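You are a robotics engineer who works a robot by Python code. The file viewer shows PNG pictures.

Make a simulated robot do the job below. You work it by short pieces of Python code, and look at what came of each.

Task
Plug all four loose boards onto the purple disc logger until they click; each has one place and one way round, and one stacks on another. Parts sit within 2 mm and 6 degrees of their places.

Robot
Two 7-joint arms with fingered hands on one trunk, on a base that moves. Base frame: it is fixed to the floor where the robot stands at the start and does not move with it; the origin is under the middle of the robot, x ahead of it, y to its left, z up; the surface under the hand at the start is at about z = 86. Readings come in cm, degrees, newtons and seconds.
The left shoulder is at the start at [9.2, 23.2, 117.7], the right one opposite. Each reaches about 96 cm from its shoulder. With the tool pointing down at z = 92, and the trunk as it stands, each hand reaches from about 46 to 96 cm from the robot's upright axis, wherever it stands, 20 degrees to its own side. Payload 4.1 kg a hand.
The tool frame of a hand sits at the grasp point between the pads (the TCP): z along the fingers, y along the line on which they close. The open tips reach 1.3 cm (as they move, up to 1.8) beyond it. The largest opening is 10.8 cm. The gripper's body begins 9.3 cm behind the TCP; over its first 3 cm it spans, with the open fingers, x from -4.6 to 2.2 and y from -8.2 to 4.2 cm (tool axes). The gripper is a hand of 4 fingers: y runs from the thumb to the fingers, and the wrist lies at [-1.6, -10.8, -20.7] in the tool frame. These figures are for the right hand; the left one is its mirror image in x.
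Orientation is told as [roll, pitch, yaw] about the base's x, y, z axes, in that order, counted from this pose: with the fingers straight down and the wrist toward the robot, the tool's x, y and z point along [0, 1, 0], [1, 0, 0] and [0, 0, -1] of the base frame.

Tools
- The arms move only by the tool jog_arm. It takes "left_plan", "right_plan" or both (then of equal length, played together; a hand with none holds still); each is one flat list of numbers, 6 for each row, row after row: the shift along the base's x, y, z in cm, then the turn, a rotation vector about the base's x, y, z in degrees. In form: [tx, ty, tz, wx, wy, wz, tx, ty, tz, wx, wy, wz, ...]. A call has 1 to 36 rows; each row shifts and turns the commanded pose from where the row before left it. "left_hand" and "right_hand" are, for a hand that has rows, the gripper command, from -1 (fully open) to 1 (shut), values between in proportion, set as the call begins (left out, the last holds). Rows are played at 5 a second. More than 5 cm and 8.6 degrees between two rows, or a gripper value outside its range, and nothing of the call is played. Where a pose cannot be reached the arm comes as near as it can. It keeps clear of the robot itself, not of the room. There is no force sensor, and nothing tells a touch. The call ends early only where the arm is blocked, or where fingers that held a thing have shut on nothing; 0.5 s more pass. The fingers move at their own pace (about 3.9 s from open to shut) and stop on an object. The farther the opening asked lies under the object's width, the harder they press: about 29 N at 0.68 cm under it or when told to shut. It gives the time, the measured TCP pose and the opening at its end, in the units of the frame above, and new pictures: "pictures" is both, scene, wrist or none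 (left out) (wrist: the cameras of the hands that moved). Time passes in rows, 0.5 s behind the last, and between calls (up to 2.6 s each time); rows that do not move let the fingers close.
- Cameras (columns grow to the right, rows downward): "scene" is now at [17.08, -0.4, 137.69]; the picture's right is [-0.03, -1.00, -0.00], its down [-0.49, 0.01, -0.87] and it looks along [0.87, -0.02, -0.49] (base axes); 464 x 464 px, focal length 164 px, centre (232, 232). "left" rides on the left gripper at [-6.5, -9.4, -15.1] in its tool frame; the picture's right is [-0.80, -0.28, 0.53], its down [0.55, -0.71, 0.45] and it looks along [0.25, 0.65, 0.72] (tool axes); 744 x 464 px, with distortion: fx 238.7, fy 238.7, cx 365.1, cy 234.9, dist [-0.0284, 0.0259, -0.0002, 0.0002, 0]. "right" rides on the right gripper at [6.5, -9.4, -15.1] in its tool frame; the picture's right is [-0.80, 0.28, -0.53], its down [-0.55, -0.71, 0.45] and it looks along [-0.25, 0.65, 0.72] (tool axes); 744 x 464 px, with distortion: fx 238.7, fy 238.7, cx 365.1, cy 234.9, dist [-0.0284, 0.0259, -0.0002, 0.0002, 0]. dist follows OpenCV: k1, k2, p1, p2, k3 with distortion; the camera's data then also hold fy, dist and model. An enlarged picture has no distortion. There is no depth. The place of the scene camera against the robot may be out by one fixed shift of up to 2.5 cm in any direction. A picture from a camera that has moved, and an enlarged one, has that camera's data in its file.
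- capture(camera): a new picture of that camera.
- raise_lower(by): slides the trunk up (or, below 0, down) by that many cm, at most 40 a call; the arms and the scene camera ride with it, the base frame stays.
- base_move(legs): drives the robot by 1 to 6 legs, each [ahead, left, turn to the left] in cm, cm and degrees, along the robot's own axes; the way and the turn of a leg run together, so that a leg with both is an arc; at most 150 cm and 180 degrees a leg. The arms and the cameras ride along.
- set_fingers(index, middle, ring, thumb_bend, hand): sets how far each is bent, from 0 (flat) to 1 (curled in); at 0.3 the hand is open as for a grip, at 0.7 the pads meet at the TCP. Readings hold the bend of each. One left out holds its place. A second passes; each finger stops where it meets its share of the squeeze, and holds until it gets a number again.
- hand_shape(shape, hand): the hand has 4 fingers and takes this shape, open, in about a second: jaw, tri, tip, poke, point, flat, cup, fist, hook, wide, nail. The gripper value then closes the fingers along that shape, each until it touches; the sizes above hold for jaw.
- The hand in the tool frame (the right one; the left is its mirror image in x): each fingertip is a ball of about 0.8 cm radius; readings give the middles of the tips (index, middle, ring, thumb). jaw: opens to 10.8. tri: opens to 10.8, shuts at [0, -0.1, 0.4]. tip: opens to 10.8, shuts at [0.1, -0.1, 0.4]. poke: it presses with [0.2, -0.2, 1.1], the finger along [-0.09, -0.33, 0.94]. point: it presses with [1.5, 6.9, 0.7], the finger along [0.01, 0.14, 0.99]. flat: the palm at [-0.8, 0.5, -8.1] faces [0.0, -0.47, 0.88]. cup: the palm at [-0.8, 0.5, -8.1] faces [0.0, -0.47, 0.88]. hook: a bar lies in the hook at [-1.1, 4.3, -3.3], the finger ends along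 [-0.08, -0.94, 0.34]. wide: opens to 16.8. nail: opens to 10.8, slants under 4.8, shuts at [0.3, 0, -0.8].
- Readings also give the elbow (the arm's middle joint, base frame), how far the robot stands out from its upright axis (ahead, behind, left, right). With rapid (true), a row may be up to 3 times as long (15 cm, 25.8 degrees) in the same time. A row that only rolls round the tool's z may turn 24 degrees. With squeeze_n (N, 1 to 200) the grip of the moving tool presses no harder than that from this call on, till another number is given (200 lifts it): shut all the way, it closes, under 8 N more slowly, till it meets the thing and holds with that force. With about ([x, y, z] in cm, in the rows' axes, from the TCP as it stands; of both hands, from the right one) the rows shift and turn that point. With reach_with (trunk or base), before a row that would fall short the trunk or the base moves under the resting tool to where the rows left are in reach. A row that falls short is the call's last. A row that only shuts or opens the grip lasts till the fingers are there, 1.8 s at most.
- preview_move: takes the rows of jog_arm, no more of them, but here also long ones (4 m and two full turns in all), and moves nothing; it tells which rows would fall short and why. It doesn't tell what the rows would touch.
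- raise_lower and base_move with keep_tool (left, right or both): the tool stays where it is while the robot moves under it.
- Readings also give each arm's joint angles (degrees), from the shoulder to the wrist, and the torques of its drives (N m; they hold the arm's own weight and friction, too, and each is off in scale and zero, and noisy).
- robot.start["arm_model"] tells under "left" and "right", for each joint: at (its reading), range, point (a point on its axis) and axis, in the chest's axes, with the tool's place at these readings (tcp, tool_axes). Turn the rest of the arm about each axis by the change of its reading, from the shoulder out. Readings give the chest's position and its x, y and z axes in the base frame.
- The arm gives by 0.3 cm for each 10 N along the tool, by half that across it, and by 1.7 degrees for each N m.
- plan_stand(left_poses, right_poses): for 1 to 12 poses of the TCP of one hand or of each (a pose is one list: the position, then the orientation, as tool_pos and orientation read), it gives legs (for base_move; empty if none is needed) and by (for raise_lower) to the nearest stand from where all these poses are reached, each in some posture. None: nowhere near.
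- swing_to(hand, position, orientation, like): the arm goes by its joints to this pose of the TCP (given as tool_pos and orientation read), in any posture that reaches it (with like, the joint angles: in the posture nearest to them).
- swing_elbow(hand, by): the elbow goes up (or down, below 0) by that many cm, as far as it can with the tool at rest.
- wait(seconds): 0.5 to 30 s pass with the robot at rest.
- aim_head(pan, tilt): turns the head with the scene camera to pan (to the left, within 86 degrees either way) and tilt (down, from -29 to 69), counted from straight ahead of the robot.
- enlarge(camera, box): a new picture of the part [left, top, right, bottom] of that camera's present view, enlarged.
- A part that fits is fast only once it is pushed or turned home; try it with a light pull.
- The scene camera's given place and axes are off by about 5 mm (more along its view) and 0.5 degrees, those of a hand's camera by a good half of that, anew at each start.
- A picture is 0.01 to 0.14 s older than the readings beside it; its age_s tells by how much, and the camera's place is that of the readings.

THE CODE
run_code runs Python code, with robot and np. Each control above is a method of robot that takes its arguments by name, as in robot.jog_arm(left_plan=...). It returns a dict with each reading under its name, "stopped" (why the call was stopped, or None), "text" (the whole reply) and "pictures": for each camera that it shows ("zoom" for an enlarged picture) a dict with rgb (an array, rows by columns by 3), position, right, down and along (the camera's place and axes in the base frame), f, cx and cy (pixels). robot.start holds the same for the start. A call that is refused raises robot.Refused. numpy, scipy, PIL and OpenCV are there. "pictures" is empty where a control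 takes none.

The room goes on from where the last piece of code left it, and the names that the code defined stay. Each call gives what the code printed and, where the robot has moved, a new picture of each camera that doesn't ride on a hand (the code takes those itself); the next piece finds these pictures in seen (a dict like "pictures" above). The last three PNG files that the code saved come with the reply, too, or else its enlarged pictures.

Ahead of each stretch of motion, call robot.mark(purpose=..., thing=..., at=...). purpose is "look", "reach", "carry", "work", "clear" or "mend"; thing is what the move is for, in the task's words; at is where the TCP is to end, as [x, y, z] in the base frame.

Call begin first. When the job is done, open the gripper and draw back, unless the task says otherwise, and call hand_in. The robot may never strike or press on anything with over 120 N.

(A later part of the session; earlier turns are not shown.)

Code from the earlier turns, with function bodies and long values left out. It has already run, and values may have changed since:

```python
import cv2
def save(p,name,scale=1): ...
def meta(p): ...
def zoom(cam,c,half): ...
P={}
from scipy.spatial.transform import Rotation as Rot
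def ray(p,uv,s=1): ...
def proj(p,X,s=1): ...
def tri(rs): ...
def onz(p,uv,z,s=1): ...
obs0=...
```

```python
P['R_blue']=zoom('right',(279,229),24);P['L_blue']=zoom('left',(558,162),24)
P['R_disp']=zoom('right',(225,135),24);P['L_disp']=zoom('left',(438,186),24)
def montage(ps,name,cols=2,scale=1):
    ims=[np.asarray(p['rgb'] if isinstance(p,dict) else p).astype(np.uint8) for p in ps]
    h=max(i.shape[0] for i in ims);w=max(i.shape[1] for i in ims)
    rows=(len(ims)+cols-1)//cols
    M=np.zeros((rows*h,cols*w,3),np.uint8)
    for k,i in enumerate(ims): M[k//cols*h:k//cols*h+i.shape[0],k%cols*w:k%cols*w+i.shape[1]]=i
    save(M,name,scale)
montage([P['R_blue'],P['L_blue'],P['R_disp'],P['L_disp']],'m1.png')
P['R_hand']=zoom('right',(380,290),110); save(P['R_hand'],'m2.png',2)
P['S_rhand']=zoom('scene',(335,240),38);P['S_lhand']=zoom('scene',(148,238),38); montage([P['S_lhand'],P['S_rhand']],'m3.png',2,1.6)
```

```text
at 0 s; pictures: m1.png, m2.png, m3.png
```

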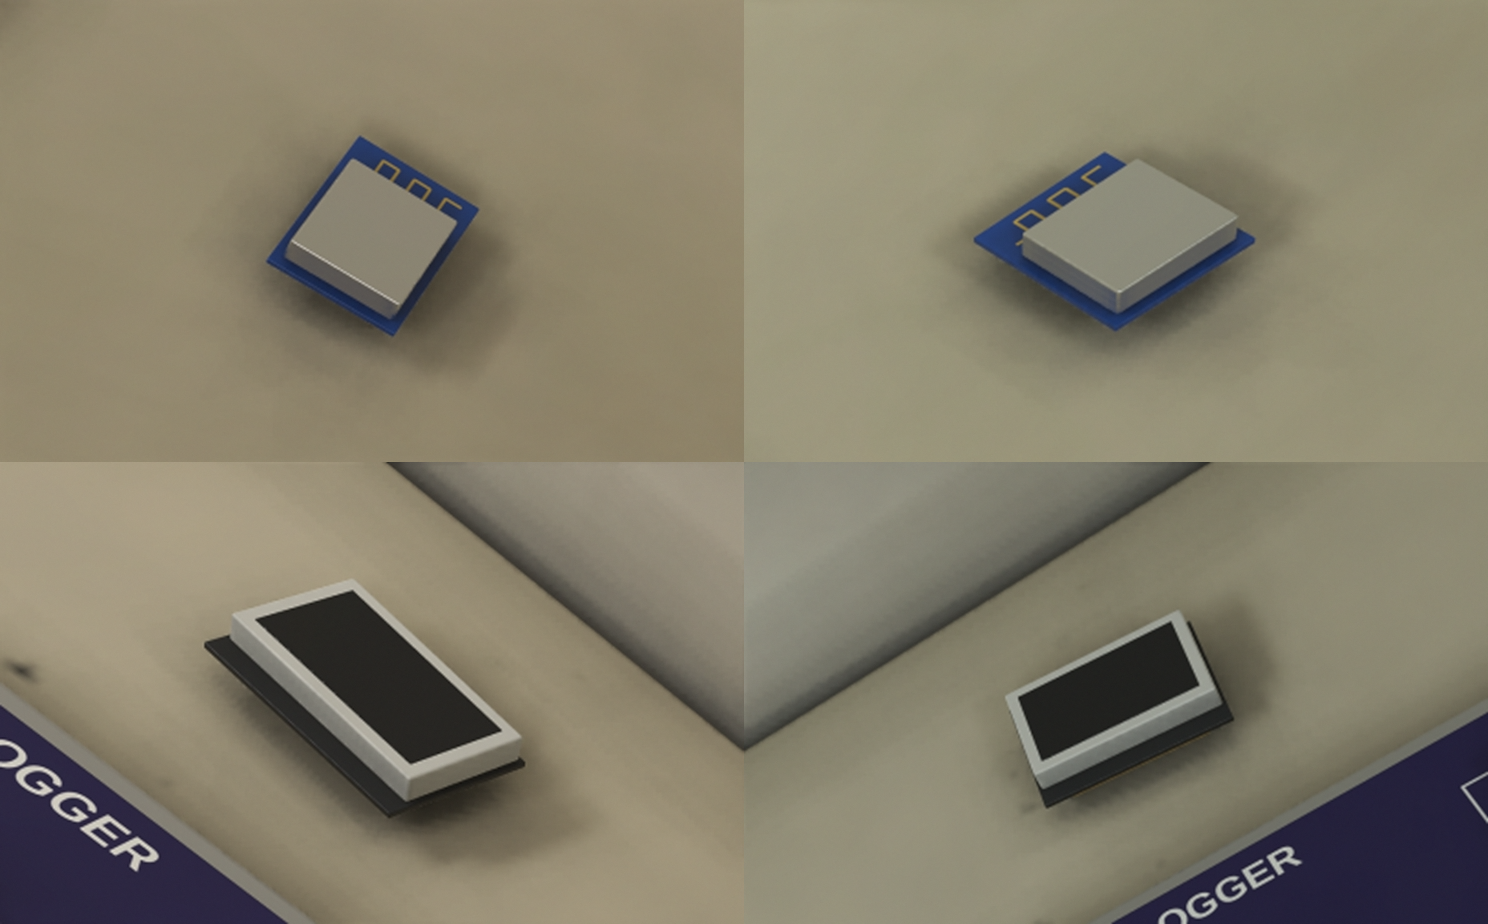

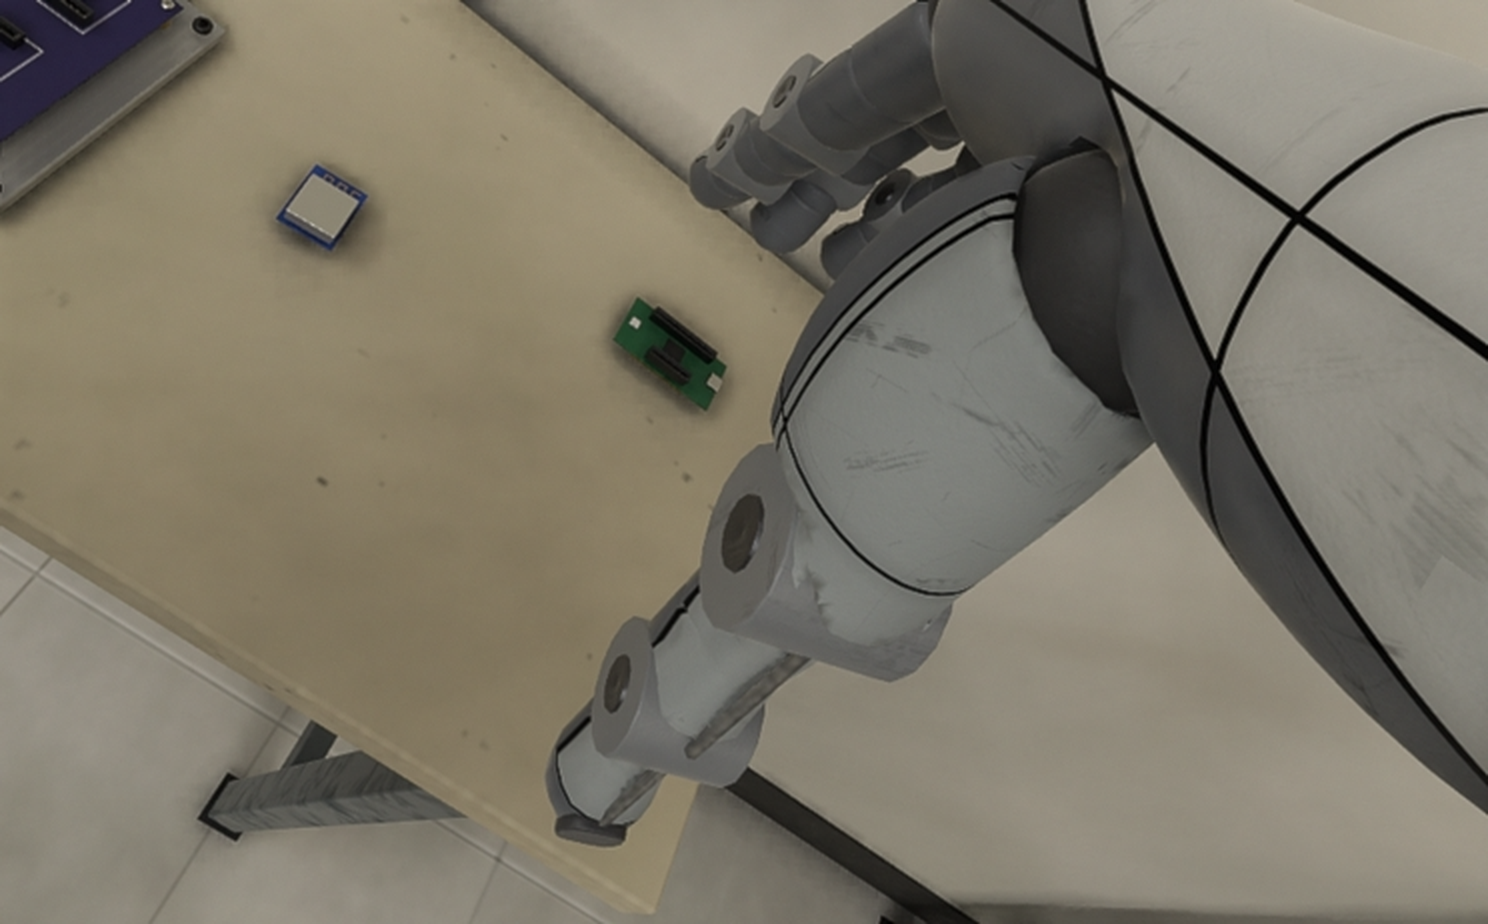

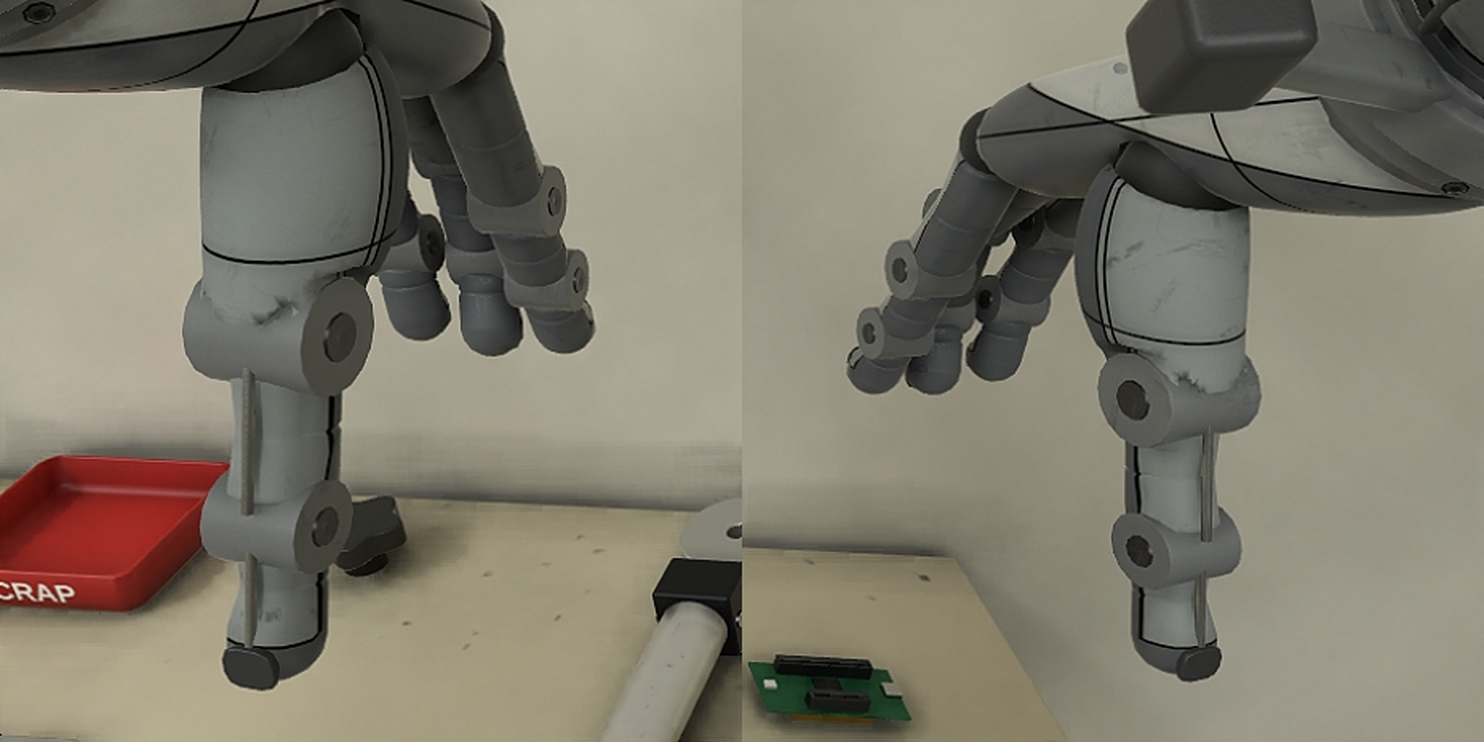

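```python
import copy,time
V={};PR={}
def par(n,v,s):
    if n not in V: V[n]=float(v); PR[n]=(float(v),s)
def par6(n,v,sp,sr):
    sp=np.broadcast_to(sp,3);sr=np.broadcast_to(sr,3)
    for i in range(6): par(f'{n}.{i}',v[i],sp[i] if i<3 else sr[i-3])
def get6(n,W=None):
    W=W or V
    return np.array([W[f'{n}.{i}'] for i in range(6)])
def rv(w):
    return cv2.Rodrigues(np.radians(np.array(w,float)))[0]
def Rz(a): return rv([0,0,a])
def rpy(o): return Rz(o[2])@rv([0,o[1],0])@rv([o[0],0,0])
par6('c_scene',[0]*6,1.3,0.5);par6('c_left',[0]*6,[.25,.25,.4],0.3);par6('c_right',[0]*6,[.25,.25,.4],0.3)
for c in ['scene','left','right']: par('f_'+c,1,0.003)
def reg(name,cam,st,p=None):
    if p is not None: P[name]=p
    P[name]['cam']=cam;P[name]['st']=f'{cam}{st}'
    par6('s_'+P[name]['st'],[0]*6,0.06,0.12)
def camp(name,W=None):
    W=W or V;p=P[name]
    if 'R0' not in p:
        U,_,Vt=np.linalg.svd(np.stack([p['right'],p['down'],p['along']],1)); p['R0']=U@Vt
    e=get6('c_'+p['cam'],W)+get6('s_'+p['st'],W)
    Rm=p['R0']@rv(e[3:])
    q={'position':p['position']+p['R0']@e[:3],'right':Rm[:,0],'down':Rm[:,1],'along':Rm[:,2],'f':p['f']*W['f_'+p['cam']],'cx':p['cx'],'cy':p['cy']}
    if 'dist' in p: q['dist']=p['dist']
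    return q
def objT(o,W=None):
    e=get6(o,W); return rv([e[3],e[4],0])@Rz(e[5]),e[:3]
_cc={}
def ev(s,W=None):
    if s not in _cc: _cc[s]=compile(s,'e','eval')
    return np.array(eval(_cc[s],{},W or V),float)
def wp(o,s,W=None):
    Rm,t=objT(o,W); return (ev(s,W) if isinstance(s,str) else np.array(s,float))@Rm.T+t
OBS=[] # dict(img,obj,pt,uv,sig) or dict(img,obj,seg,uv(2x2),sig)
def resid(obs,W):
    C={};T={};out=[]
    for o in obs:
        if o['img'] not in C: C[o['img']]=camp(o['img'],W)
        if o['obj'] not in T: T[o['obj']]=objT(o['obj'],W)
        Rm,t=T[o['obj']]
        q=proj(C[o['img']],ev(o['ex'],W)@Rm.T+t)
        if q.ndim==1: out.append((q-o['uv'])/o['sig'])
        else:
            d=q[1]-q[0];n=np.array([-d[1],d[0]])/np.hypot(*d); out.append((o['uv']-q[0])@n/o['sig'])
    return np.array(out).reshape(-1,2)
def deps(o):
    if 'dep' not in o:
        ev(o['ex']);p=P[o['img']]
        o['dep']=set(_cc[o['ex']].co_names)|{f'{b}.{i}' for b in ['c_'+p['cam'],'s_'+p['st'],o['obj']] for i in range(6)}|{'f_'+p['cam']}
    return o['dep']
EXTRA=[] # (names, fn(W)->residual array)
SD={}
def solve(it=6,verbose=True):
    names=list(V);ix={n:i for i,n in enumerate(names)}
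    by={n:[] for n in names}
    for k,o in enumerate(OBS):
        for n in deps(o): by[n].append(k)
    for _ in range(it):
        r=resid(OBS,V);J=np.zeros((len(OBS),2,len(names)))
        for n in names:
            if by[n]:
                v=V[n];V[n]=v+1e-4;J[by[n],:,ix[n]]=(resid([OBS[k] for k in by[n]],V)-r[by[n]])/1e-4;V[n]=v
        w=1/np.sqrt(np.maximum(1,np.abs(r.ravel())/1.5)); J=J.reshape(-1,len(names))*w[:,None];rr=r.ravel()*w
        s=np.array([PR[n][1] for n in names]);d0=np.array([V[n]-PR[n][0] for n in names])
        H=J.T@J+np.diag(1/s**2);g=J.T@rr+d0/s**2
        for ns,fn in EXTRA:
            e=np.atleast_1d(fn(V));Je=np.zeros((len(e),len(names)))
            for n in ns:
                v=V[n];V[n]=v+1e-4;Je[:,ix[n]]=(np.atleast_1d(fn(V))-e)/1e-4;V[n]=v
            H+=Je.T@Je;g+=Je.T@e
        dx=-np.linalg.solve(H,g)
        for n in names: V[n]+=dx[ix[n]]
        if np.abs(dx).max()<2e-3: break
    Cv=np.linalg.inv(H)
    for n in names: SD[n]=np.sqrt(Cv[ix[n],ix[n]])
    r=resid(OBS,V)
    if verbose: print('n',len(OBS),'rms',np.sqrt((r**2).mean()).round(2),'bad',[(OBS[k]['img'],OBS[k]['ex'],r[k].round(1).tolist()) for k in np.argsort(-np.abs(r).max(1))[:4] if np.abs(r[k]).max()>3])
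def pt(img,obj,ex,uv,s=2,sig=0.7): OBS.append(dict(img=img,obj=obj,ex=ex,uv=np.array(uv,float)/s,sig=sig,kind='pt'))
for k in P: reg(k,{'R':'right','L':'left','S':'scene'}[k[0]],0)
par6('M',[66.6,0.4,88.1,0,0,-5.7],5,[0.02,0.02,10])
for n,v in dict(Ax=0,Ay=3.8,Ahx=1.6,Ahy=3.2,Bx=2.6,By=-4.6,Bhx=1.4,Bhy=1.8,Cx=-2.6,Cy=-4.6,Chx=2,Chy=1.5,scx=5,scy=7.5,scz=.1).items(): par(n,v,0.5)
cs={'FL':('+','+'),'FR':('+','-'),'NL':('-','+'),'NR':('-','-')}
for k,v in obs0.items():
    a,b=cs[k[1:]];c=k[0]
    ex=f'({a}scx,{b}scy,scz)' if c=='s' else f'({c}x{a}{c}hx,{c}y{b}{c}hy,0)'
    for n,uv in zip(['R_main','L_main','S_main'],v): pt(n,'M',ex,uv)
# loose boards: local +X = toward short blade, origin PCB top centre
par6('G0',[70,-35,86.5,0,0,175],10,[.02,.02,20]);par6('U0',[66,-16,86.5,0,0,90],10,[.02,.02,20]);par6('D0',[79,3,86.5,0,0,-10],10,[.02,.02,20]);par6('E0',[63,38,86.5,0,0,-15],10,[.02,.02,20])
for n,v in dict(Ghx=1.6,Ghy=3.2,Uhx=1.4,Uhy=1.8,Dhx=1.7,Dhy=2.4,Ehx=2,Ehy=1.5,Uthx=1.2,Uty0=-1.1,Uty1=1.6,Uth=.6,Dtx0=-1.3,Dtx1=1.6,Dthy=2.2,Dth=.7).items(): par(n,v,0.5)
for ex,a in {'(-Ghx,-Ghy,0)':[(628,259),(357,565),(222,371)],'(-Ghx,Ghy,0)':[(958,516),(888,259),(635,395)],'(Ghx,Ghy,0)':[(882,678),(1118,340),(706,540)],'(Ghx,-Ghy,0)':[(538,414),(551,653),(277,515)]}.items():
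    for n,uv in zip(['R_green','L_green','S_green'],a): pt(n,'G0',ex,uv,2,1.2)
for ex,a in {'(Uhx,-Uhy,0)':[(360,136),(974-744,238),(330,156)],'(-Uhx,-Uhy,0)':[(480,209),(1105-744,152),(532,151)],'(-Uhx,Uhy,0)':[(396,333),(1255-744,238),(599,350)],'(Uhx,Uhy,0)':[(267,260),(1116-744,327),(386,356)],
  '(Uthx,Uty0,Uth)':[(353,158),(1023-744,234),(367,175)],'(-Uthx,Uty0,Uth)':[(457,221),(1137-744,159),(541,170)],'(-Uthx,Uty1,Uth)':[(399,305),(1238-744,216),(584,299)],'(Uthx,Uty1,Uth)':[(291,240),(1119-744,292),(406,304)]}.items():
    for n,uv,s in zip(['R_blue','L_blue','S_blue'],a,[1,1,2]): pt(n,'U0',ex,uv,s,1.5)
for ex,a in {'(-Dhx,Dhy,0)':[(204,642-462),(1046-744,805-462),(283,347)],'(-Dhx,-Dhy,0)':[(390,813-462),(1234-744,717-462),(609,390)],'(Dhx,-Dhy,0)':[(525,762-462),(1190-744,621-462),(659,238)],
  '(Dtx1,Dthy,Dth)':[(353,578-462),(1005-744,696-462),(351,168)],'(Dtx1,-Dthy,Dth)':[(522,737-462),(1179-744,610-462),(651,204)],'(Dtx0,-Dthy,Dth)':[(408,780-462),(1215-744,688-462),(607,324)],'(Dtx0,Dthy,Dth)':[(233,614-462),(1036-744,774-462),(298,286)]}.items():
    for n,uv,s in zip(['R_disp','L_disp','S_disp'],a,[1,1,2]): pt(n,'D0',ex,uv,s,1.5)
pt('S_red','E0','(-Ehx,Ehy,0)',(248,547),2,1.5);pt('S_red','E0','(-Ehx,-Ehy,0)',(455,596),2,1.5);pt('S_red','E0','(Ehx,-Ehy,0)',(683,355),2,1.5)
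EXTRA.append((['G0.2','U0.2','D0.2','E0.2'],lambda W:np.array([W['G0.2']-W['U0.2'],W['D0.2']-W['U0.2'],W['E0.2']-W['U0.2']])/0.01))
solve(15)
def show(*ns):
    for n in ns:
        if n+'.0' in V: print(n,get6(n),'+-',get6(n,SD))
        else: print(f'{n}={V[n]:.3f}({SD[n]:.3f})',end=' ')
    print()
def geo(): show(*[n for n in V if '.' not in n])
show('M','G0','U0','D0','E0','c_scene','c_left','c_right');geo()
zt=V['U0.2']-0.75
print('table far edge',onz(camp('S_main'),(40,73),zt,2),onz(camp('S_main'),(920,115),zt,2))
print('table near edge',onz(camp('R_main'),(0,512),zt,2),onz(camp('R_hand'),(655,908),zt,2))
for im,o,uvs in [('S_green','G0',[(351,544),(593,557)]),('S_disp','D0',[(336,371),(579,404)]),('S_red','E0',[(322,578),(470,612)]),('S_blue','U0',[(546,377)])]:
    Rm,t=objT(o); print(o,[Rm.T@(onz(camp(im),uv,zt,2)-t) for uv in uvs])
```

```text
n 108 rms 0.38 bad []
M [66.6   0.64 88.1  -0.    0.   -5.27] +- [0.48 0.23 0.62 0.02 0.02 0.22]
G0 [ 70.82 -36.84  86.9   -0.    -0.   174.26] +- [0.54 0.45 0.64 0.02 0.02 0.29]
U0 [ 67.05 -17.96  86.9   -0.     0.    91.3 ] +- [0.49 0.27 0.63 0.02 0.02 0.28]
D0 [ 79.02   1.94  86.91   0.    -0.   -12.06] +- [0.62 0.26 0.64 0.02 0.02 0.29]
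E0 [ 63.97  35.17  86.9    0.    -0.   -15.39] +- [0.48 0.56 0.63 0.02 0.02 0.68]
c_scene [ 1.18 -0.6  -1.03 -0.33  0.2  -0.59] +- [0.24 0.27 0.4  0.2  0.23 0.17]
c_left [-0.17 -0.28  0.22  0.01 -0.16  0.01] +- [0.23 0.21 0.29 0.19 0.17 0.19]
c_right [-0.22  0.26 -0.13 -0.02 -0.14 -0.04] +- [0.22 0.21 0.31 0.19 0.19 0.18]

f_scene=1.000(0.003) f_left=1.001(0.003) f_right=0.999(0.003) Ax=0.002(0.034) Ay=3.772(0.050) Ahx=1.579(0.025) Ahy=3.195(0.041) Bx=2.602(0.048) By=-4.614(0.059) Bhx=1.382(0.024) Bhy=1.789(0.025) Cx=-2.609(0.048) Cy=-4.613(0.059) Chx=1.981(0.028) Chy=1.488(0.021) scx=4.999(0.065) scy=7.497(0.093) scz=0.152(0.041) Ghx=1.586(0.023) Ghy=3.200(0.041) Uhx=1.394(0.019) Uhy=1.789(0.025) Dhx=1.786(0.029) Dhy=2.487(0.033) Ehx=1.980(0.034) Ehy=1.497(0.033) Uthx=1.179(0.017) Uty0=-0.786(0.026) Uty1=1.566(0.031) Uth=0.674(0.031) Dtx0=-1.277(0.036) Dtx1=1.666(0.040) Dthy=2.373(0.031) Dth=0.712(0.032) 
table far edge [87.11 16.85 86.15] [ 84.25 -15.08  86.15]
table near edge [52.51 10.85 86.15] [ 47.51 -44.99  86.15]
G0 [array([ 1.33, -1.87, -0.75]), array([ 1.3 ,  1.78, -0.75])]
D0 [array([-1.36,  1.83, -0.75]), array([-1.37, -1.95, -0.75])]
E0 [array([-1.66,  0.96, -0.75]), array([-1.65, -1.18, -0.75])]
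U0 [array([-0.86,  1.53, -0.75])]
at 0 s; pictures: none, as the robot has not moved
```

```python
from scipy.ndimage import map_coordinates, gaussian_filter1d
for n,v in dict(As=1.1,Al=2.85,Ak=2.05,Bs=.9,Bl=1.6,Bk=1.0,Cs=1.5,Cl=1.3,Ck=.8,sw=.25,sh=.65,Gs=1.15,Gl=2.1,Gk=1.4,Ethx=1.2,Ethy=1.25,Eth=1.0,Etx=0).items(): par(n,v,0.3)
par('th',.16,.02);par('bh',.6,.1);par('bw',.1,.03);par('bcl',.22,.1)
def bx(x0,x1,y0,y1,z0,z1): return (x0,x1,y0,y1,z0,z1)
def socks(cx,cy,s,l,k): return {'long':bx(f'{cx}-{s}-sw',f'{cx}-{s}+sw',f'{cy}-{l}',f'{cy}+{l}','0','sh'),'short':bx(f'{cx}+{s}-sw',f'{cx}+{s}+sw',f'{cy}-{k}',f'{cy}+{k}','0','sh')}
def blades(s,l,k): return {'bl':bx(f'-{s}-bw',f'-{s}+bw',f'-{l}+bcl',f'{l}-bcl','-th-bh','-th'),'bs':bx(f'{s}-bw',f'{s}+bw',f'-{k}+bcl',f'{k}-bcl','-th-bh','-th')}
def pcb(c): return {'pcb':bx(f'-{c}hx',f'{c}hx',f'-{c}hy',f'{c}hy','-th','0')}
BOX={'M':{},'G':{**pcb('G'),**socks(0,0,'Gs','Gl','Gk'),**blades('As','Al','Ak')},
 'U':{**pcb('U'),'top':bx('-Uthx','Uthx','Uty0','Uty1','0','Uth'),**blades('Bs','Bl','Bk')},
 'D':{**pcb('D'),'top':bx('Dtx0','Dtx1','-Dthy','Dthy','0','Dth'),**blades('Gs','Gl','Gk')},
 'E':{**pcb('E'),'top':bx('Etx-Ethx','Etx+Ethx','-Ethy','Ethy','0','Eth'),**blades('Cs','Cl','Ck')}}
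for c in 'ABC':
    for k,b in socks(c+'x',c+'y',c+'s',c+'l',c+'k').items(): BOX['M'][c+k]=b
par('Mhx',5.5,.2);par('Mhy',8,.2);BOX['M'].update(pcb('M'))
RIDGE=[]
for c in 'ABC':
    q=[f'({c}x{a}{c}hx,{c}y{b}{c}hy,0)' for a,b in ['++','+-','--','-+']]
    RIDGE+= [f'({q[i]},{q[(i+1)%4]})' for i in range(4)]
def edges(o,cpos):
    Rm,t=objT(o);c=Rm.T@(cpos-t);out=[]
    for bn,b in BOX[o[0]].items():
        v=[float(ev(s)) for s in b]
        vis=[c[i//2]<v[i] if i%2==0 else c[i//2]>v[i] for i in range(6)]
        for ax in range(3):
            a1,a2=[a for a in range(3) if a!=ax]
            for i in (0,1):
                for j in (0,1):
                    f1,f2=vis[2*a1+i],vis[2*a2+j]
                    if not(f1 or f2): continue
                    e=[]
                    for k in (0,1):
                        p=[0]*3;p[ax]=b[2*ax+k];p[a1]=b[2*a1+i];p[a2]=b[2*a2+j];e.append('(%s,%s,%s)'%tuple(p))
                    out.append((bn,'crease' if f1 and f2 else 'sil',f'({e[0]},{e[1]})'))
    if o[0]=='M': out+=[('line','ridge',e) for e in RIDGE]
    return out
def visible(X,cpos,objs,m=0.0):
    ok=np.ones(len(X),bool)
    for o in objs:
        Rm,t=objT(o);c=Rm.T@(cpos-t);Y=(X-t)@Rm;D=c-Y;D/=np.linalg.norm(D,axis=1)[:,None]
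        for b in BOX[o[0]].values():
            v=np.array([float(ev(s)) for s in b]);lo=v[::2]+.004-m;hi=v[1::2]-.004+m
            t1=(lo-Y)/D;t2=(hi-Y)/D;tn=np.minimum(t1,t2).max(1);tf=np.maximum(t1,t2).min(1)
            ok&=~((tn<tf)&(tf>0))
    return ok
def measure(img,o,others=(),srch=4,skip=(),mask=None,thr=4,kinds=('sil','ridge'),sig=0.4):
    global OBS
    OBS[:]=[b for b in OBS if not(b['img']==img and b['obj']==o and b['kind']=='edge')]
    c=camp(img);I=np.sqrt(np.asarray(P[img]['rgb'],float)*128);H,W_=I.shape[:2];cnt=0
    for bn,kind,ex in edges(o,c['position']):
        if kind not in kinds or bn in skip: continue
        E=wp(o,ex);q=proj(c,E);Ln=np.hypot(*(q[1]-q[0]))
        if Ln<14 or ((E-c['position'])@c['along']).min()<1: continue
        N=int(min(Ln/4,60));ts=np.linspace(4/Ln,1-4/Ln,N);X=E[0]+ts[:,None]*(E[1]-E[0]);uv=proj(c,X)
        ok=visible(X,c['position'],[o,*others])&(uv[:,0]>8)&(uv[:,0]<W_-8)&(uv[:,1]>8)&(uv[:,1]<H-8)
        if mask is not None: ok&=mask(uv)
        if ok.sum()<3: continue
        d=(q[1]-q[0])/Ln;n=np.array([-d[1],d[0]]);ss=np.arange(-srch-4,srch+4.01,.25);found=[]
        for p in uv[ok]:
            G=p+ss[:,None,None]*n+np.arange(-2,2.1,1)[None,:,None]*d-0.5
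            pr=np.stack([map_coordinates(I[...,k],[G[...,1],G[...,0]],order=1,mode='nearest').mean(1) for k in range(3)],1)
            if kind=='ridge':
                wpx=max(1,0.03*c['f']/((E[0]-c['position'])@c['along']));g=-gaussian_filter1d(pr[:,1],4*wpx,order=2)*16*wpx**2
            else: g=np.linalg.norm(gaussian_filter1d(pr,3,axis=0,order=1),axis=1)*4
            g2=np.where(np.abs(ss)<=srch,g,0);i=np.argmax(g2*np.exp(-.5*(ss/(1.2*srch))**2))
            while abs(ss[i])<srch and max(g[i-1],g[i+1])>g[i]: i+=1 if g[i+1]>g[i-1] else -1
            if g[i]>thr and abs(ss[i])<srch:
                found.append(((p-q[0])@d,ss[i]+.25*.5*(g[i-1]-g[i+1])/(g[i-1]-2*g[i]+g[i+1])))
        if len(found)<3: continue
        F=np.array(found);best=None
        for a in range(len(F)):
            for b in range(a+1,len(F),2):
                sl=(F[b,1]-F[a,1])/(F[b,0]-F[a,0])
                if abs(sl)>.08: continue
                inl=np.abs(F[a,1]+sl*(F[:,0]-F[a,0])-F[:,1])<.5
                if best is None or inl.sum()>best.sum(): best=inl
        if best is None or best.sum()<max(3,.3*ok.sum()): continue
        F=F[best];co=np.polyfit(F[:,0],F[:,1],1);a,b=F[:,0].mean()-F[:,0].std(),F[:,0].mean()+F[:,0].std()
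        OBS.append(dict(img=img,obj=o,ex=ex,uv=np.array([q[0]+x*d+np.polyval(co,x)*n for x in (a,b)]),sig=sig*np.sqrt(1+8/len(F)),kind='edge'));cnt+=1
    return cnt
def overlay(img,objs,s=2,gamma=1):
    c=camp(img);I=cv2.resize((255*(np.asarray(P[img]['rgb'])/255.)**gamma).astype(np.uint8),None,fx=s,fy=s,interpolation=cv2.INTER_CUBIC)
    for o in objs:
        for bn,kind,ex in edges(o,c['position']):
            E=wp(o,ex)
            if ((E-c['position'])@c['along']).min()<1: continue
            q=proj(c,E,s);N=int(min(600,np.hypot(*(q[1]-q[0]))/5))+2
            X=E[0]+np.linspace(0,1,N)[:,None]*(E[1]-E[0]);uv=proj(c,X,s)[visible(X,c['position'],objs)]
            for p in uv:
                if 0<=p[0]<I.shape[1] and 0<=p[1]<I.shape[0]: I[int(p[1]),int(p[0])]=(0,255,255) if o[0]=='M' else (255,0,255)
    for b in OBS:
        if b['img']==img and b['kind']=='edge':
            for p in b['uv']*s: cv2.circle(I,(int(p[0]),int(p[1])),2,(255,255,0),-1)
    return I
reg('L_A','left',0,zoom('left',(456,224),38));reg('L_BC','left',0,zoom('left',(493,205),38))
reg('R_A','right',0,zoom('right',(160,152),38));reg('R_BC','right',0,zoom('right',(208,187),38))
EXTRA.append((['scx','scy'],lambda W:np.array([W['scx']-5,W['scy']-7.5])/0.01))
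for rep in range(2):
    for im in ['L_A','L_BC','R_A','R_BC','S_main']: measure(im,'M',srch=4-rep,skip=('pcb',),thr=3)
    for c in 'RLS':
        measure(c+'_green','G0',srch=5-2*rep,sig=.8,thr=2.5);measure(c+'_blue','U0',sig=.8,thr=2.5);measure(c+'_disp','D0',sig=.8,thr=2.5)
    solve()
show('M','G0','U0','D0','E0');geo()
save(overlay('L_BC',['M'],gamma=.6),'o1.png');save(overlay('L_green',['G0'],gamma=.6),'o2.png')
reg('S_full','scene',0,robot.start['pictures']['scene'])
print('wall foot',onz(camp('S_full'),(370,353),0),onz(camp('S_full'),(450,360),0),onz(camp('S_full'),(45,328),0))
print(robot.preview_move(right_plan=[20,-9.7,-18,0,0,-95.7, 0,0,-8,0,0,0, 0,0,6,0,0,0, -2,20,1,0,0,90, -2,21,-1,0,0,90, 0,0,-4,0,0,0])['text'])
```

```text
n 315 rms 1.16 bad [('S_main', '((Ax-As+sw,Ay-Al,sh),(Ax-As+sw,Ay+Al,sh))', [-6.5, -6.5]), ('S_main', '((Cx-Cs+sw,Cy-Cl,sh),(Cx-Cs+sw,Cy+Cl,sh))', [-6.1, -5.7]), ('S_main', '((Ax+As+sw,Ay-Ak,sh),(Ax+As+sw,Ay+Ak,sh))', [-6.0, -6.1]), ('S_main', '((Bx-Bs+sw,By-Bl,sh),(Bx-Bs+sw,By+Bl,sh))', [-5.8, -5.7])]
n 339 rms 0.84 bad [('L_BC', '((Ax-As-sw,Ay-Al,0),(Ax-As-sw,Ay+Al,0))', [-6.5, -6.3]), ('S_main', '((Ax+As+sw,Ay-Ak,sh),(Ax+As+sw,Ay+Ak,sh))', [-5.4, -5.5]), ('S_main', '((Bx-Bs+sw,By-Bl,sh),(Bx-Bs+sw,By+Bl,sh))', [-5.3, -5.4]), ('S_main', '((Bx+Bs+sw,By-Bk,sh),(Bx+Bs+sw,By+Bk,sh))', [-5.1, -5.0])]
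M [66.65  0.7  88.06  0.   -0.   -5.29] +- [0.25 0.21 0.26 0.02 0.02 0.21]
G0 [ 70.84 -36.79  86.86  -0.    -0.   174.12] +- [0.29 0.24 0.26 0.02 0.02 0.24]
U0 [ 67.09 -17.91  86.86  -0.     0.    91.24] +- [0.26 0.22 0.26 0.02 0.02 0.25]
D0 [ 79.1    2.01  86.86   0.     0.   -12.18] +- [0.27 0.24 0.26 0.02 0.02 0.25]
E0 [ 64.13  35.33  86.86   0.     0.   -15.49] +- [0.3  0.23 0.26 0.02 0.02 0.67]

f_scene=1.000(0.003) f_left=1.001(0.002) f_right=1.000(0.002) Ax=0.015(0.027) Ay=3.788(0.017) Ahx=1.577(0.005) Ahy=3.182(0.007) Bx=2.609(0.030) By=-4.615(0.015) Bhx=1.382(0.006) Bhy=1.779(0.005) Cx=-2.594(0.026) Cy=-4.613(0.015) Chx=1.978(0.006) Chy=1.478(0.004) scx=5.000(0.009) scy=7.500(0.009) scz=0.177(0.036) Ghx=1.586(0.009) Ghy=3.188(0.011) Uhx=1.391(0.006) Uhy=1.791(0.007) Dhx=1.790(0.016) Dhy=2.480(0.009) Ehx=1.984(0.024) Ehy=1.503(0.027) Uthx=1.188(0.005) Uty0=-0.791(0.013) Uty1=1.571(0.011) Uth=0.691(0.015) Dtx0=-1.266(0.018) Dtx1=1.678(0.023) Dthy=2.388(0.008) Dth=0.700(0.016) As=1.104(0.004) Al=2.805(0.009) Ak=2.018(0.008) Bs=0.905(0.004) Bl=1.608(0.008) Bk=1.024(0.007) Cs=1.505(0.005) Cl=1.307(0.008) Ck=0.820(0.007) sw=0.301(0.003) sh=0.686(0.007) Gs=1.155(0.009) Gl=2.116(0.010) Gk=1.311(0.012) Ethx=1.200(0.300) Ethy=1.250(0.300) Eth=1.000(0.300) Etx=0.000(0.300) th=0.129(0.010) bh=0.491(0.037) bw=0.085(0.028) bcl=0.220(0.100) Mhx=5.500(0.200) Mhy=8.000(0.200) 
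wall foot [  76.11 -108.27    0.  ] [  70.36 -163.7     0.  ] [100.32 151.49   0.  ]
right hand would fall short: row 5, 6 (row 5: joint 7 at its end (1 is at the shoulder); short by 9.0 cm and 39.0 degrees; another posture of the arm reaches the last pose; with reach_with the robot looks for a place from which the rows are in reach)
right fingertips at the last pose, as now bent (base frame): [[66.3, 10.4, 89.3], [68.2, 10.3, 89.3], [70.0, 10.2, 89.7], [66.7, -1.9, 89.5]]
at 0 s; pictures: scene, o1.png, o2.png
```

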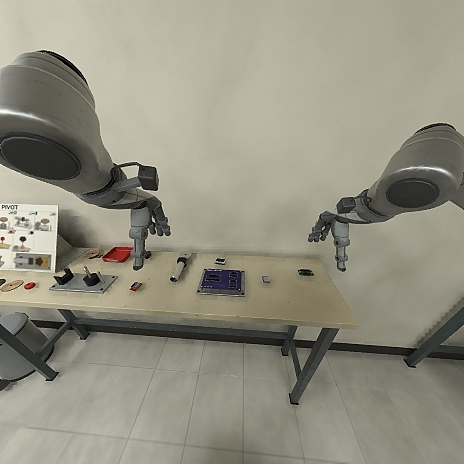

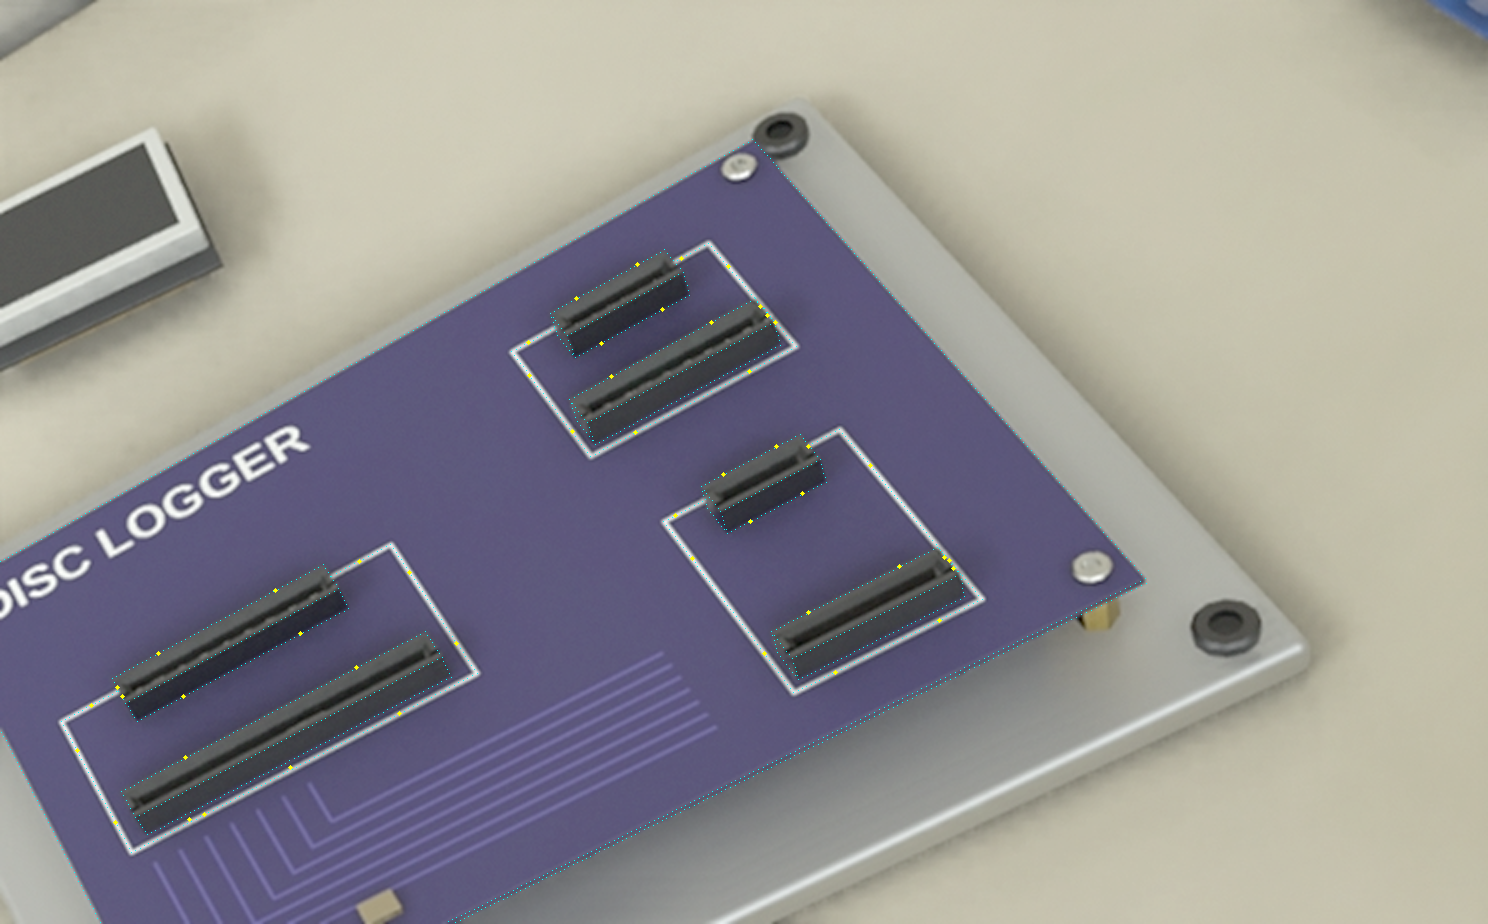

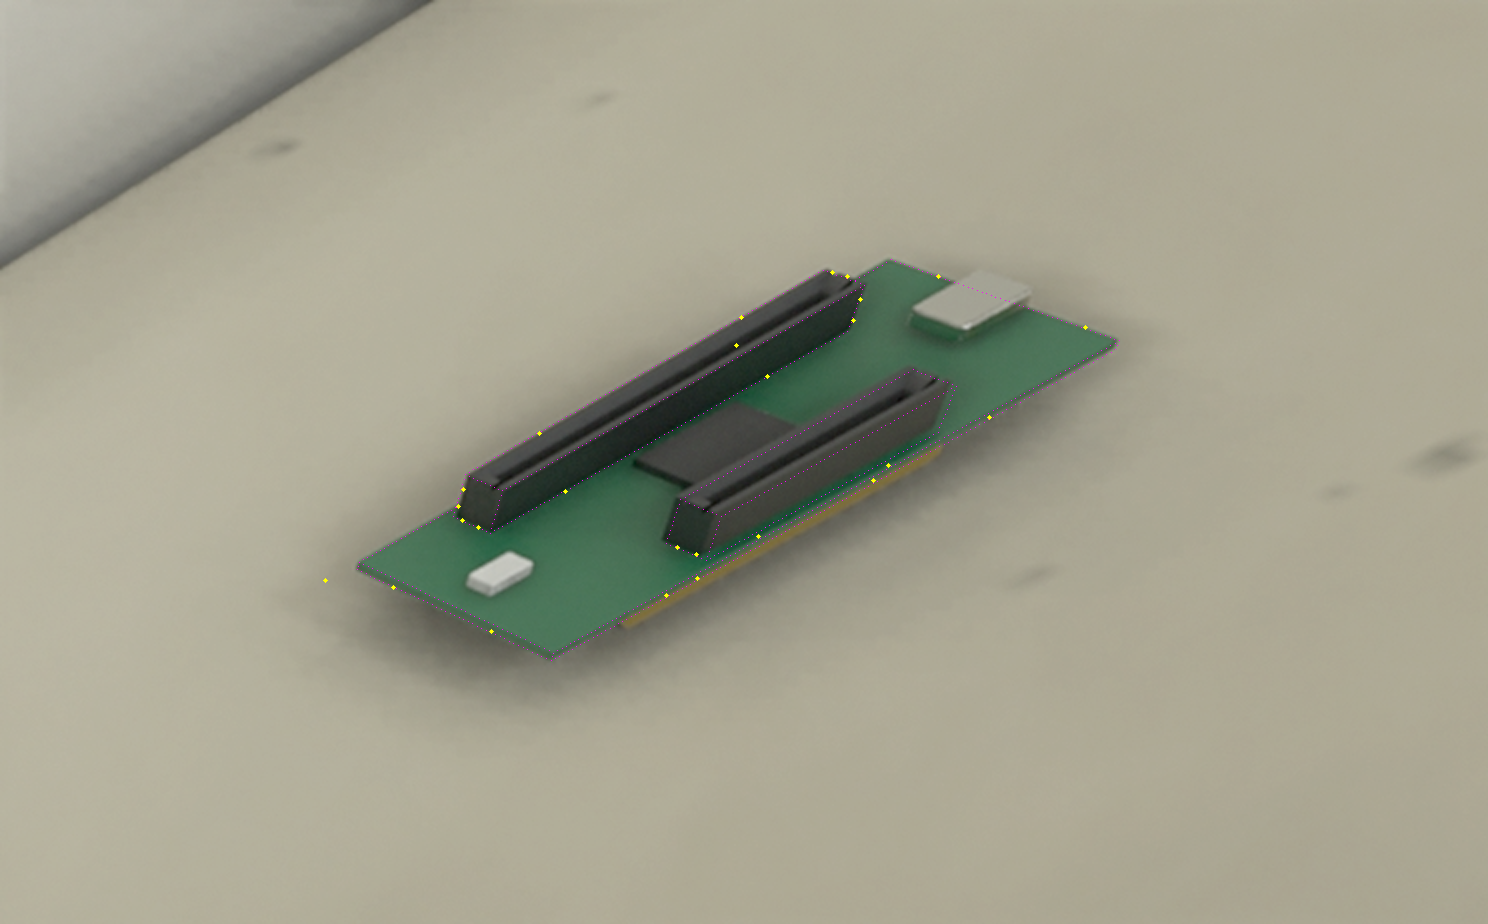

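```python
AM=robot.start['arm_model'];ST=dict(robot.start)
R_T0=np.array([[0,1,0],[1,0,0],[0,0,-1.]]).T
def fk(h,q,st=None,dz=0,full=False,dxy=(0,0)):
    st=st or ST;m=AM[h];Rm=np.eye(3);t=np.zeros(3);pts=[];axs=[]
    for i in range(7):
        a=np.array(m['axis'][i]);p=np.array(m['point'][i]);pts.append(Rm@p+t);axs.append(Rm@a)
        Ri=rv(a/np.linalg.norm(a)*(q[i]-m['at'][i]));t=t+Rm@(p-Ri@p);Rm=Rm@Ri
    C=np.array(st['chest axes']).T;c=np.array(st['chest position'])+[dxy[0],dxy[1],dz]
    pos=C@(Rm@m['tcp']+t)+c;Rt=C@Rm@np.array(m['tool_axes']).T
    if full: return pos,Rt,np.array(pts)@C.T+c,np.array(axs)@C.T
    return pos,Rt
def ik(h,pos,ori,q0,dz=0,elz=None,lim=True,dxy=(0,0)):
    q=np.array(q0,float);Rg=rpy(ori)@R_T0;rg=np.array(AM[h]['range'])
    for _ in range(80):
        p,Rt,pts,axs=fk(h,q,dz=dz,full=True,dxy=dxy)
        e=np.r_[np.array(pos)-p,20*Rot.from_matrix(Rg@Rt.T).as_rotvec()]
        J=np.r_[np.cross(axs,p-pts).T,20*axs.T]
        if elz is not None:
            je=np.cross(axs,pts[3]-pts)[:,2]*(np.arange(7)<3);J=np.r_[J,je[None]];e=np.r_[e,elz-pts[3][2]]
        if np.abs(e).max()<.01: break
        dq=np.degrees(J.T@np.linalg.solve(J@J.T+1*np.eye(len(e)),e));dq*=min(1,15/np.abs(dq).max());q+=dq
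        if lim:q=np.clip(q,rg[:,0],rg[:,1])
    return q,np.abs(e).max(),pts[3]
print(fk('right',ST['right_joint angles']))
for dz in (0,15):
  for elz in (98,108,118,128):
    q=np.array(ST['right_joint angles']);print('dz',dz,'elz',elz+dz*.6)
    for pos,yaw in [([66,-33,95],-50),([70.8,-36.8,87.5],-96),([70,-26,94],-50),([69,-16,94],-5),([68,-6,94],40),([67,4.5,89.5],85)]:
        q,e,el=ik('right',pos,[0,0,yaw],q,dz,elz+dz*.6,lim=False);print('  ',yaw,q.round(0),round(e,2),el.round(0))
```

```text
(array([ 50.39, -27.08, 113.76]), array([[-0.,  1.,  0.],
       [ 1.,  0.,  0.],
       [ 0.,  0., -1.]]))
dz 0 elz 98.0
   -50 [  45.   40.   -9.  102. -166.  120. -121.] 0.0 [ 36. -44.  98.]
   -96 [  51.   29.   -8.   73. -188.  126.  -93.] 0.01 [ 40. -37.  98.]
   -50 [  51.   31.  -13.   94. -173.  120. -120.] 0.0 [ 40. -38.  98.]
   -5 [  50.   32.  -18.   97. -151.  100. -144.] 0.01 [ 39. -39.  98.]
   40 [  53.   27.  -20.   87. -130.   87. -182.] 0.0 [ 41. -35.  98.]
   85 [  58.   12.  -19.   62. -118.   88. -231.] 0.0 [ 43. -25.  98.]
dz 0 elz 108.0
   -50 [  55.   56.  -34.   97. -142.  110. -100.] 0.0 [ 36. -50. 108.]
   -96 [  63.   45.  -45.   64. -145.  116.  -69.] 0.0 [ 41. -43. 108.]
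   -50 [  62.   46.  -39.   89. -145.  110.  -98.] 0.0 [ 41. -44. 108.]
   -5 [  62.   47.  -42.   95. -134.   87. -127.] 0.0 [ 40. -44. 108.]
   40 [  65.   42.  -47.   85. -112.   68. -170.] 0.0 [ 42. -41. 108.]
   85 [  72.   29.  -61.   61.  -79.   63. -228.] 0.0 [ 46. -31. 108.]
dz 0 elz 118.0
   -50 [  73.   65.  -63.   96. -125.   95.  -87.] 0.0 [ 36. -51. 118.]
   -96 [  82.   50.  -87.   60. -111.   98.  -57.] 0.01 [ 43. -42. 118.]
   -50 [  79.   54.  -69.   86. -125.   95.  -84.] 0.0 [ 41. -45. 118.]
   -5 [  78.   55.  -69.   94. -121.   73. -115.] 0.0 [ 41. -45. 118.]
   40 [  81.   50.  -75.   85.  -97.   50. -165.] 0.0 [ 43. -42. 118.]
   85 [  88.   34.  -98.   65.  -43.   44. -239.] 0.0 [ 47. -31. 118.]
dz 0 elz 128.0
   -50 [  96.   66.  -99.   94. -111.   78.  -78.] 0.0 [ 37. -48. 128.]
   -96 [ 105.   40. -143.   60.  -68.   71.  -57.] 0.0 [ 45. -33. 128.]
   -50 [  99.   54. -103.   85. -108.   77.  -76.] 0.0 [ 41. -41. 128.]
   -5 [  99.   55. -100.   93. -110.   56. -106.] 0.0 [ 41. -42. 128.]
   40 [ 100.   49. -108.   85.  -77.   29. -167.] 0.01 [ 43. -39. 128.]
   85 [ 107.   29. -134.   77.   14.   30. -273.] 0.0 [ 46. -26. 128.]
dz 15 elz 107.0
   -50 [  34.   37.  -16.   96. -169.  104. -114.] 0.0 [ 31. -44. 107.]
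   -96 [  44.   20.   -3.   62. -196.  108.  -89.] 0.0 [ 37. -33. 107.]
   -50 [  40.   29.  -20.   88. -175.  104. -112.] 0.0 [ 35. -38. 107.]
   -5 [  39.   31.  -26.   92. -157.   83. -141.] 0.01 [ 34. -39. 107.]
   40 [  42.   26.  -27.   81. -134.   70. -187.] 0.0 [ 36. -36. 107.]
   85 [  48.    6.  -16.   51. -126.   78. -246.] 0.01 [ 39. -23. 107.]
dz 15 elz 117.0
   -50 [  46.   52.  -42.   93. -149.   96.  -94.] 0.0 [ 34. -49. 117.]
   -96 [  57.   37.  -51.   51. -147.   99.  -65.] 0.0 [ 41. -39. 117.]
   -50 [  54.   43.  -48.   83. -150.   96.  -91.] 0.0 [ 39. -43. 117.]
   -5 [  54.   44.  -52.   90. -143.   73. -122.] 0.0 [ 38. -44. 117.]
   40 [  57.   39.  -56.   79. -117.   52. -172.] 0.0 [ 40. -40. 117.]
   85 [  65.   23.  -73.   50.  -71.   51. -242.] 0.0 [ 44. -29. 117.]
dz 15 elz 127.0
   -50 [  65.   59.  -73.   91. -133.   83.  -78.] 0.0 [ 37. -49. 127.]
   -96 [  78.   38. -109.   46.  -98.   78.  -54.] 0.01 [ 45. -36. 127.]
   -50 [  72.   48.  -80.   80. -131.   82.  -76.] 0.0 [ 42. -43. 127.]
   -5 [  72.   49.  -80.   89. -132.   60. -106.] 0.0 [ 42. -43. 127.]
   40 [  74.   44.  -86.   79. -103.   34. -163.] 0.0 [ 44. -40. 127.]
   85 [  83.   24. -118.   59.  -14.   30. -264.] 0.01 [ 47. -27. 127.]
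dz 15 elz 137.0
   -50 [  89.   56. -110.   89. -119.   66.  -65.] 0.0 [ 41. -45. 137.]
   -96 [ 100.   18. -184.   60.  -24.   41.  -66.] 2.45 [ 47. -26. 136.]
   -50 [ 112.  -12. -193.   97.  137.    3. -236.] 0.01 [ 41.  -3. 137.]
   -5 [ 115.  -18. -190.  101.  157.   30. -289.] 0.0 [ 39.   1. 137.]
   40 [ 115.  -17. -191.   98.  135.   52. -307.] 0.0 [ 39.   0. 137.]
   85 [ 104.    8. -159.   76.   75.   34. -319.] 0.57 [ 45. -11. 137.]
at 0 s; pictures: none, as the robot has not moved
```

```python
from scipy.interpolate import PchipInterpolator
def rows_of(poses):
    out=[]
    for a,b in zip(poses[:-1],poses[1:]):
        out+=list(np.array(b[:3],float)-a[:3])+list(np.degrees(Rot.from_matrix(rpy(b[3:])@rpy(a[3:]).T).as_rotvec()))
    return [float(x) for x in out]
def cur(h): return np.r_[ST[h+'_tool_pos'],ST[h+'_orientation']]
W_=lambda x,y,z,a:np.array([x,y,z,0,0,a],float)
seq=[cur('right'),W_(67.1,-17.9,94,1),W_(67.1,-17.9,87.8,1),W_(67.1,-17,93,-5),W_(68.8,-4.1,93,-95.3),W_(68.8,-4.1,89.5,-95.3),W_(68.8,-4.1,94,-95.3),W_(70.8,-36.8,94,-96),W_(70.8,-36.8,87.8,-96),W_(70.8,-36.8,92,-96),W_(63,-29,93,-140),W_(59,-17,93,-186),W_(61,-4,93,-230),W_(67,4.5,93,-275.3),W_(67,4.5,89.5,-275.3)]
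print(robot.preview_move(right_plan=rows_of(seq))['text'])
seq=[cur('left'),W_(64.1,35.3,95,-15.5),W_(64.1,35.3,88,-15.5),W_(64.1,35.3,95,-15.5),W_(63.6,-3.7,95,-5.3),W_(63.6,-3.7,89.5,-5.3),W_(60,25,105,-5.3),W_(79.1,2,95,-12),W_(79.1,2,88,-12),W_(79.1,2,95,-12),W_(67,4.5,95,-5),W_(67,4.5,90,-5)]
print(robot.preview_move(left_plan=rows_of(seq))['text'])
for ex,uv in {'(Etx-Ethx,Ethy,Eth)':(295,445),'(Etx+Ethx,Ethy,Eth)':(438,304),'(Etx+Ethx,-Ethy,Eth)':(596,338),'(Etx-Ethx,-Ethy,Eth)':(457,484),'(Etx-Ethx,-Ethy,0)':(480,536),'(Etx+Ethx,-Ethy,0)':(616,396)}.items(): pt('S_red','E0',ex,uv,2,1.5)
solve();show('E0','Etx','Ethx','Ethy','Eth')
```

```text
every row is in reach
right fingertips at the last pose, as now bent (base frame): [[66.5, 10.7, 89.2], [68.4, 10.7, 89.2], [70.2, 10.5, 89.7], [67.0, -1.6, 89.4]]
every row is in reach
left fingertips at the last pose, as now bent (base frame): [[72.9, 3.2, 89.7], [73.1, 5.1, 89.7], [73.3, 6.9, 90.1], [60.9, 5.9, 89.9]]
n 345 rms 0.84 bad [('L_BC', '((Ax-As-sw,Ay-Al,0),(Ax-As-sw,Ay+Al,0))', [-6.5, -6.3]), ('S_main', '((Ax+As+sw,Ay-Ak,sh),(Ax+As+sw,Ay+Ak,sh))', [-5.4, -5.5]), ('S_main', '((Bx-Bs+sw,By-Bl,sh),(Bx-Bs+sw,By+Bl,sh))', [-5.3, -5.4]), ('S_main', '((Bx+Bs+sw,By-Bk,sh),(Bx+Bs+sw,By+Bk,sh))', [-5.1, -5.0])]
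E0 [ 64.14  35.35  86.86  -0.    -0.   -15.4 ] +- [0.3  0.23 0.26 0.02 0.02 0.5 ]
Etx=0.010(0.028) Ethx=1.187(0.015) Ethy=1.174(0.020) Eth=0.998(0.034)
at 0 s; pictures: scene
```

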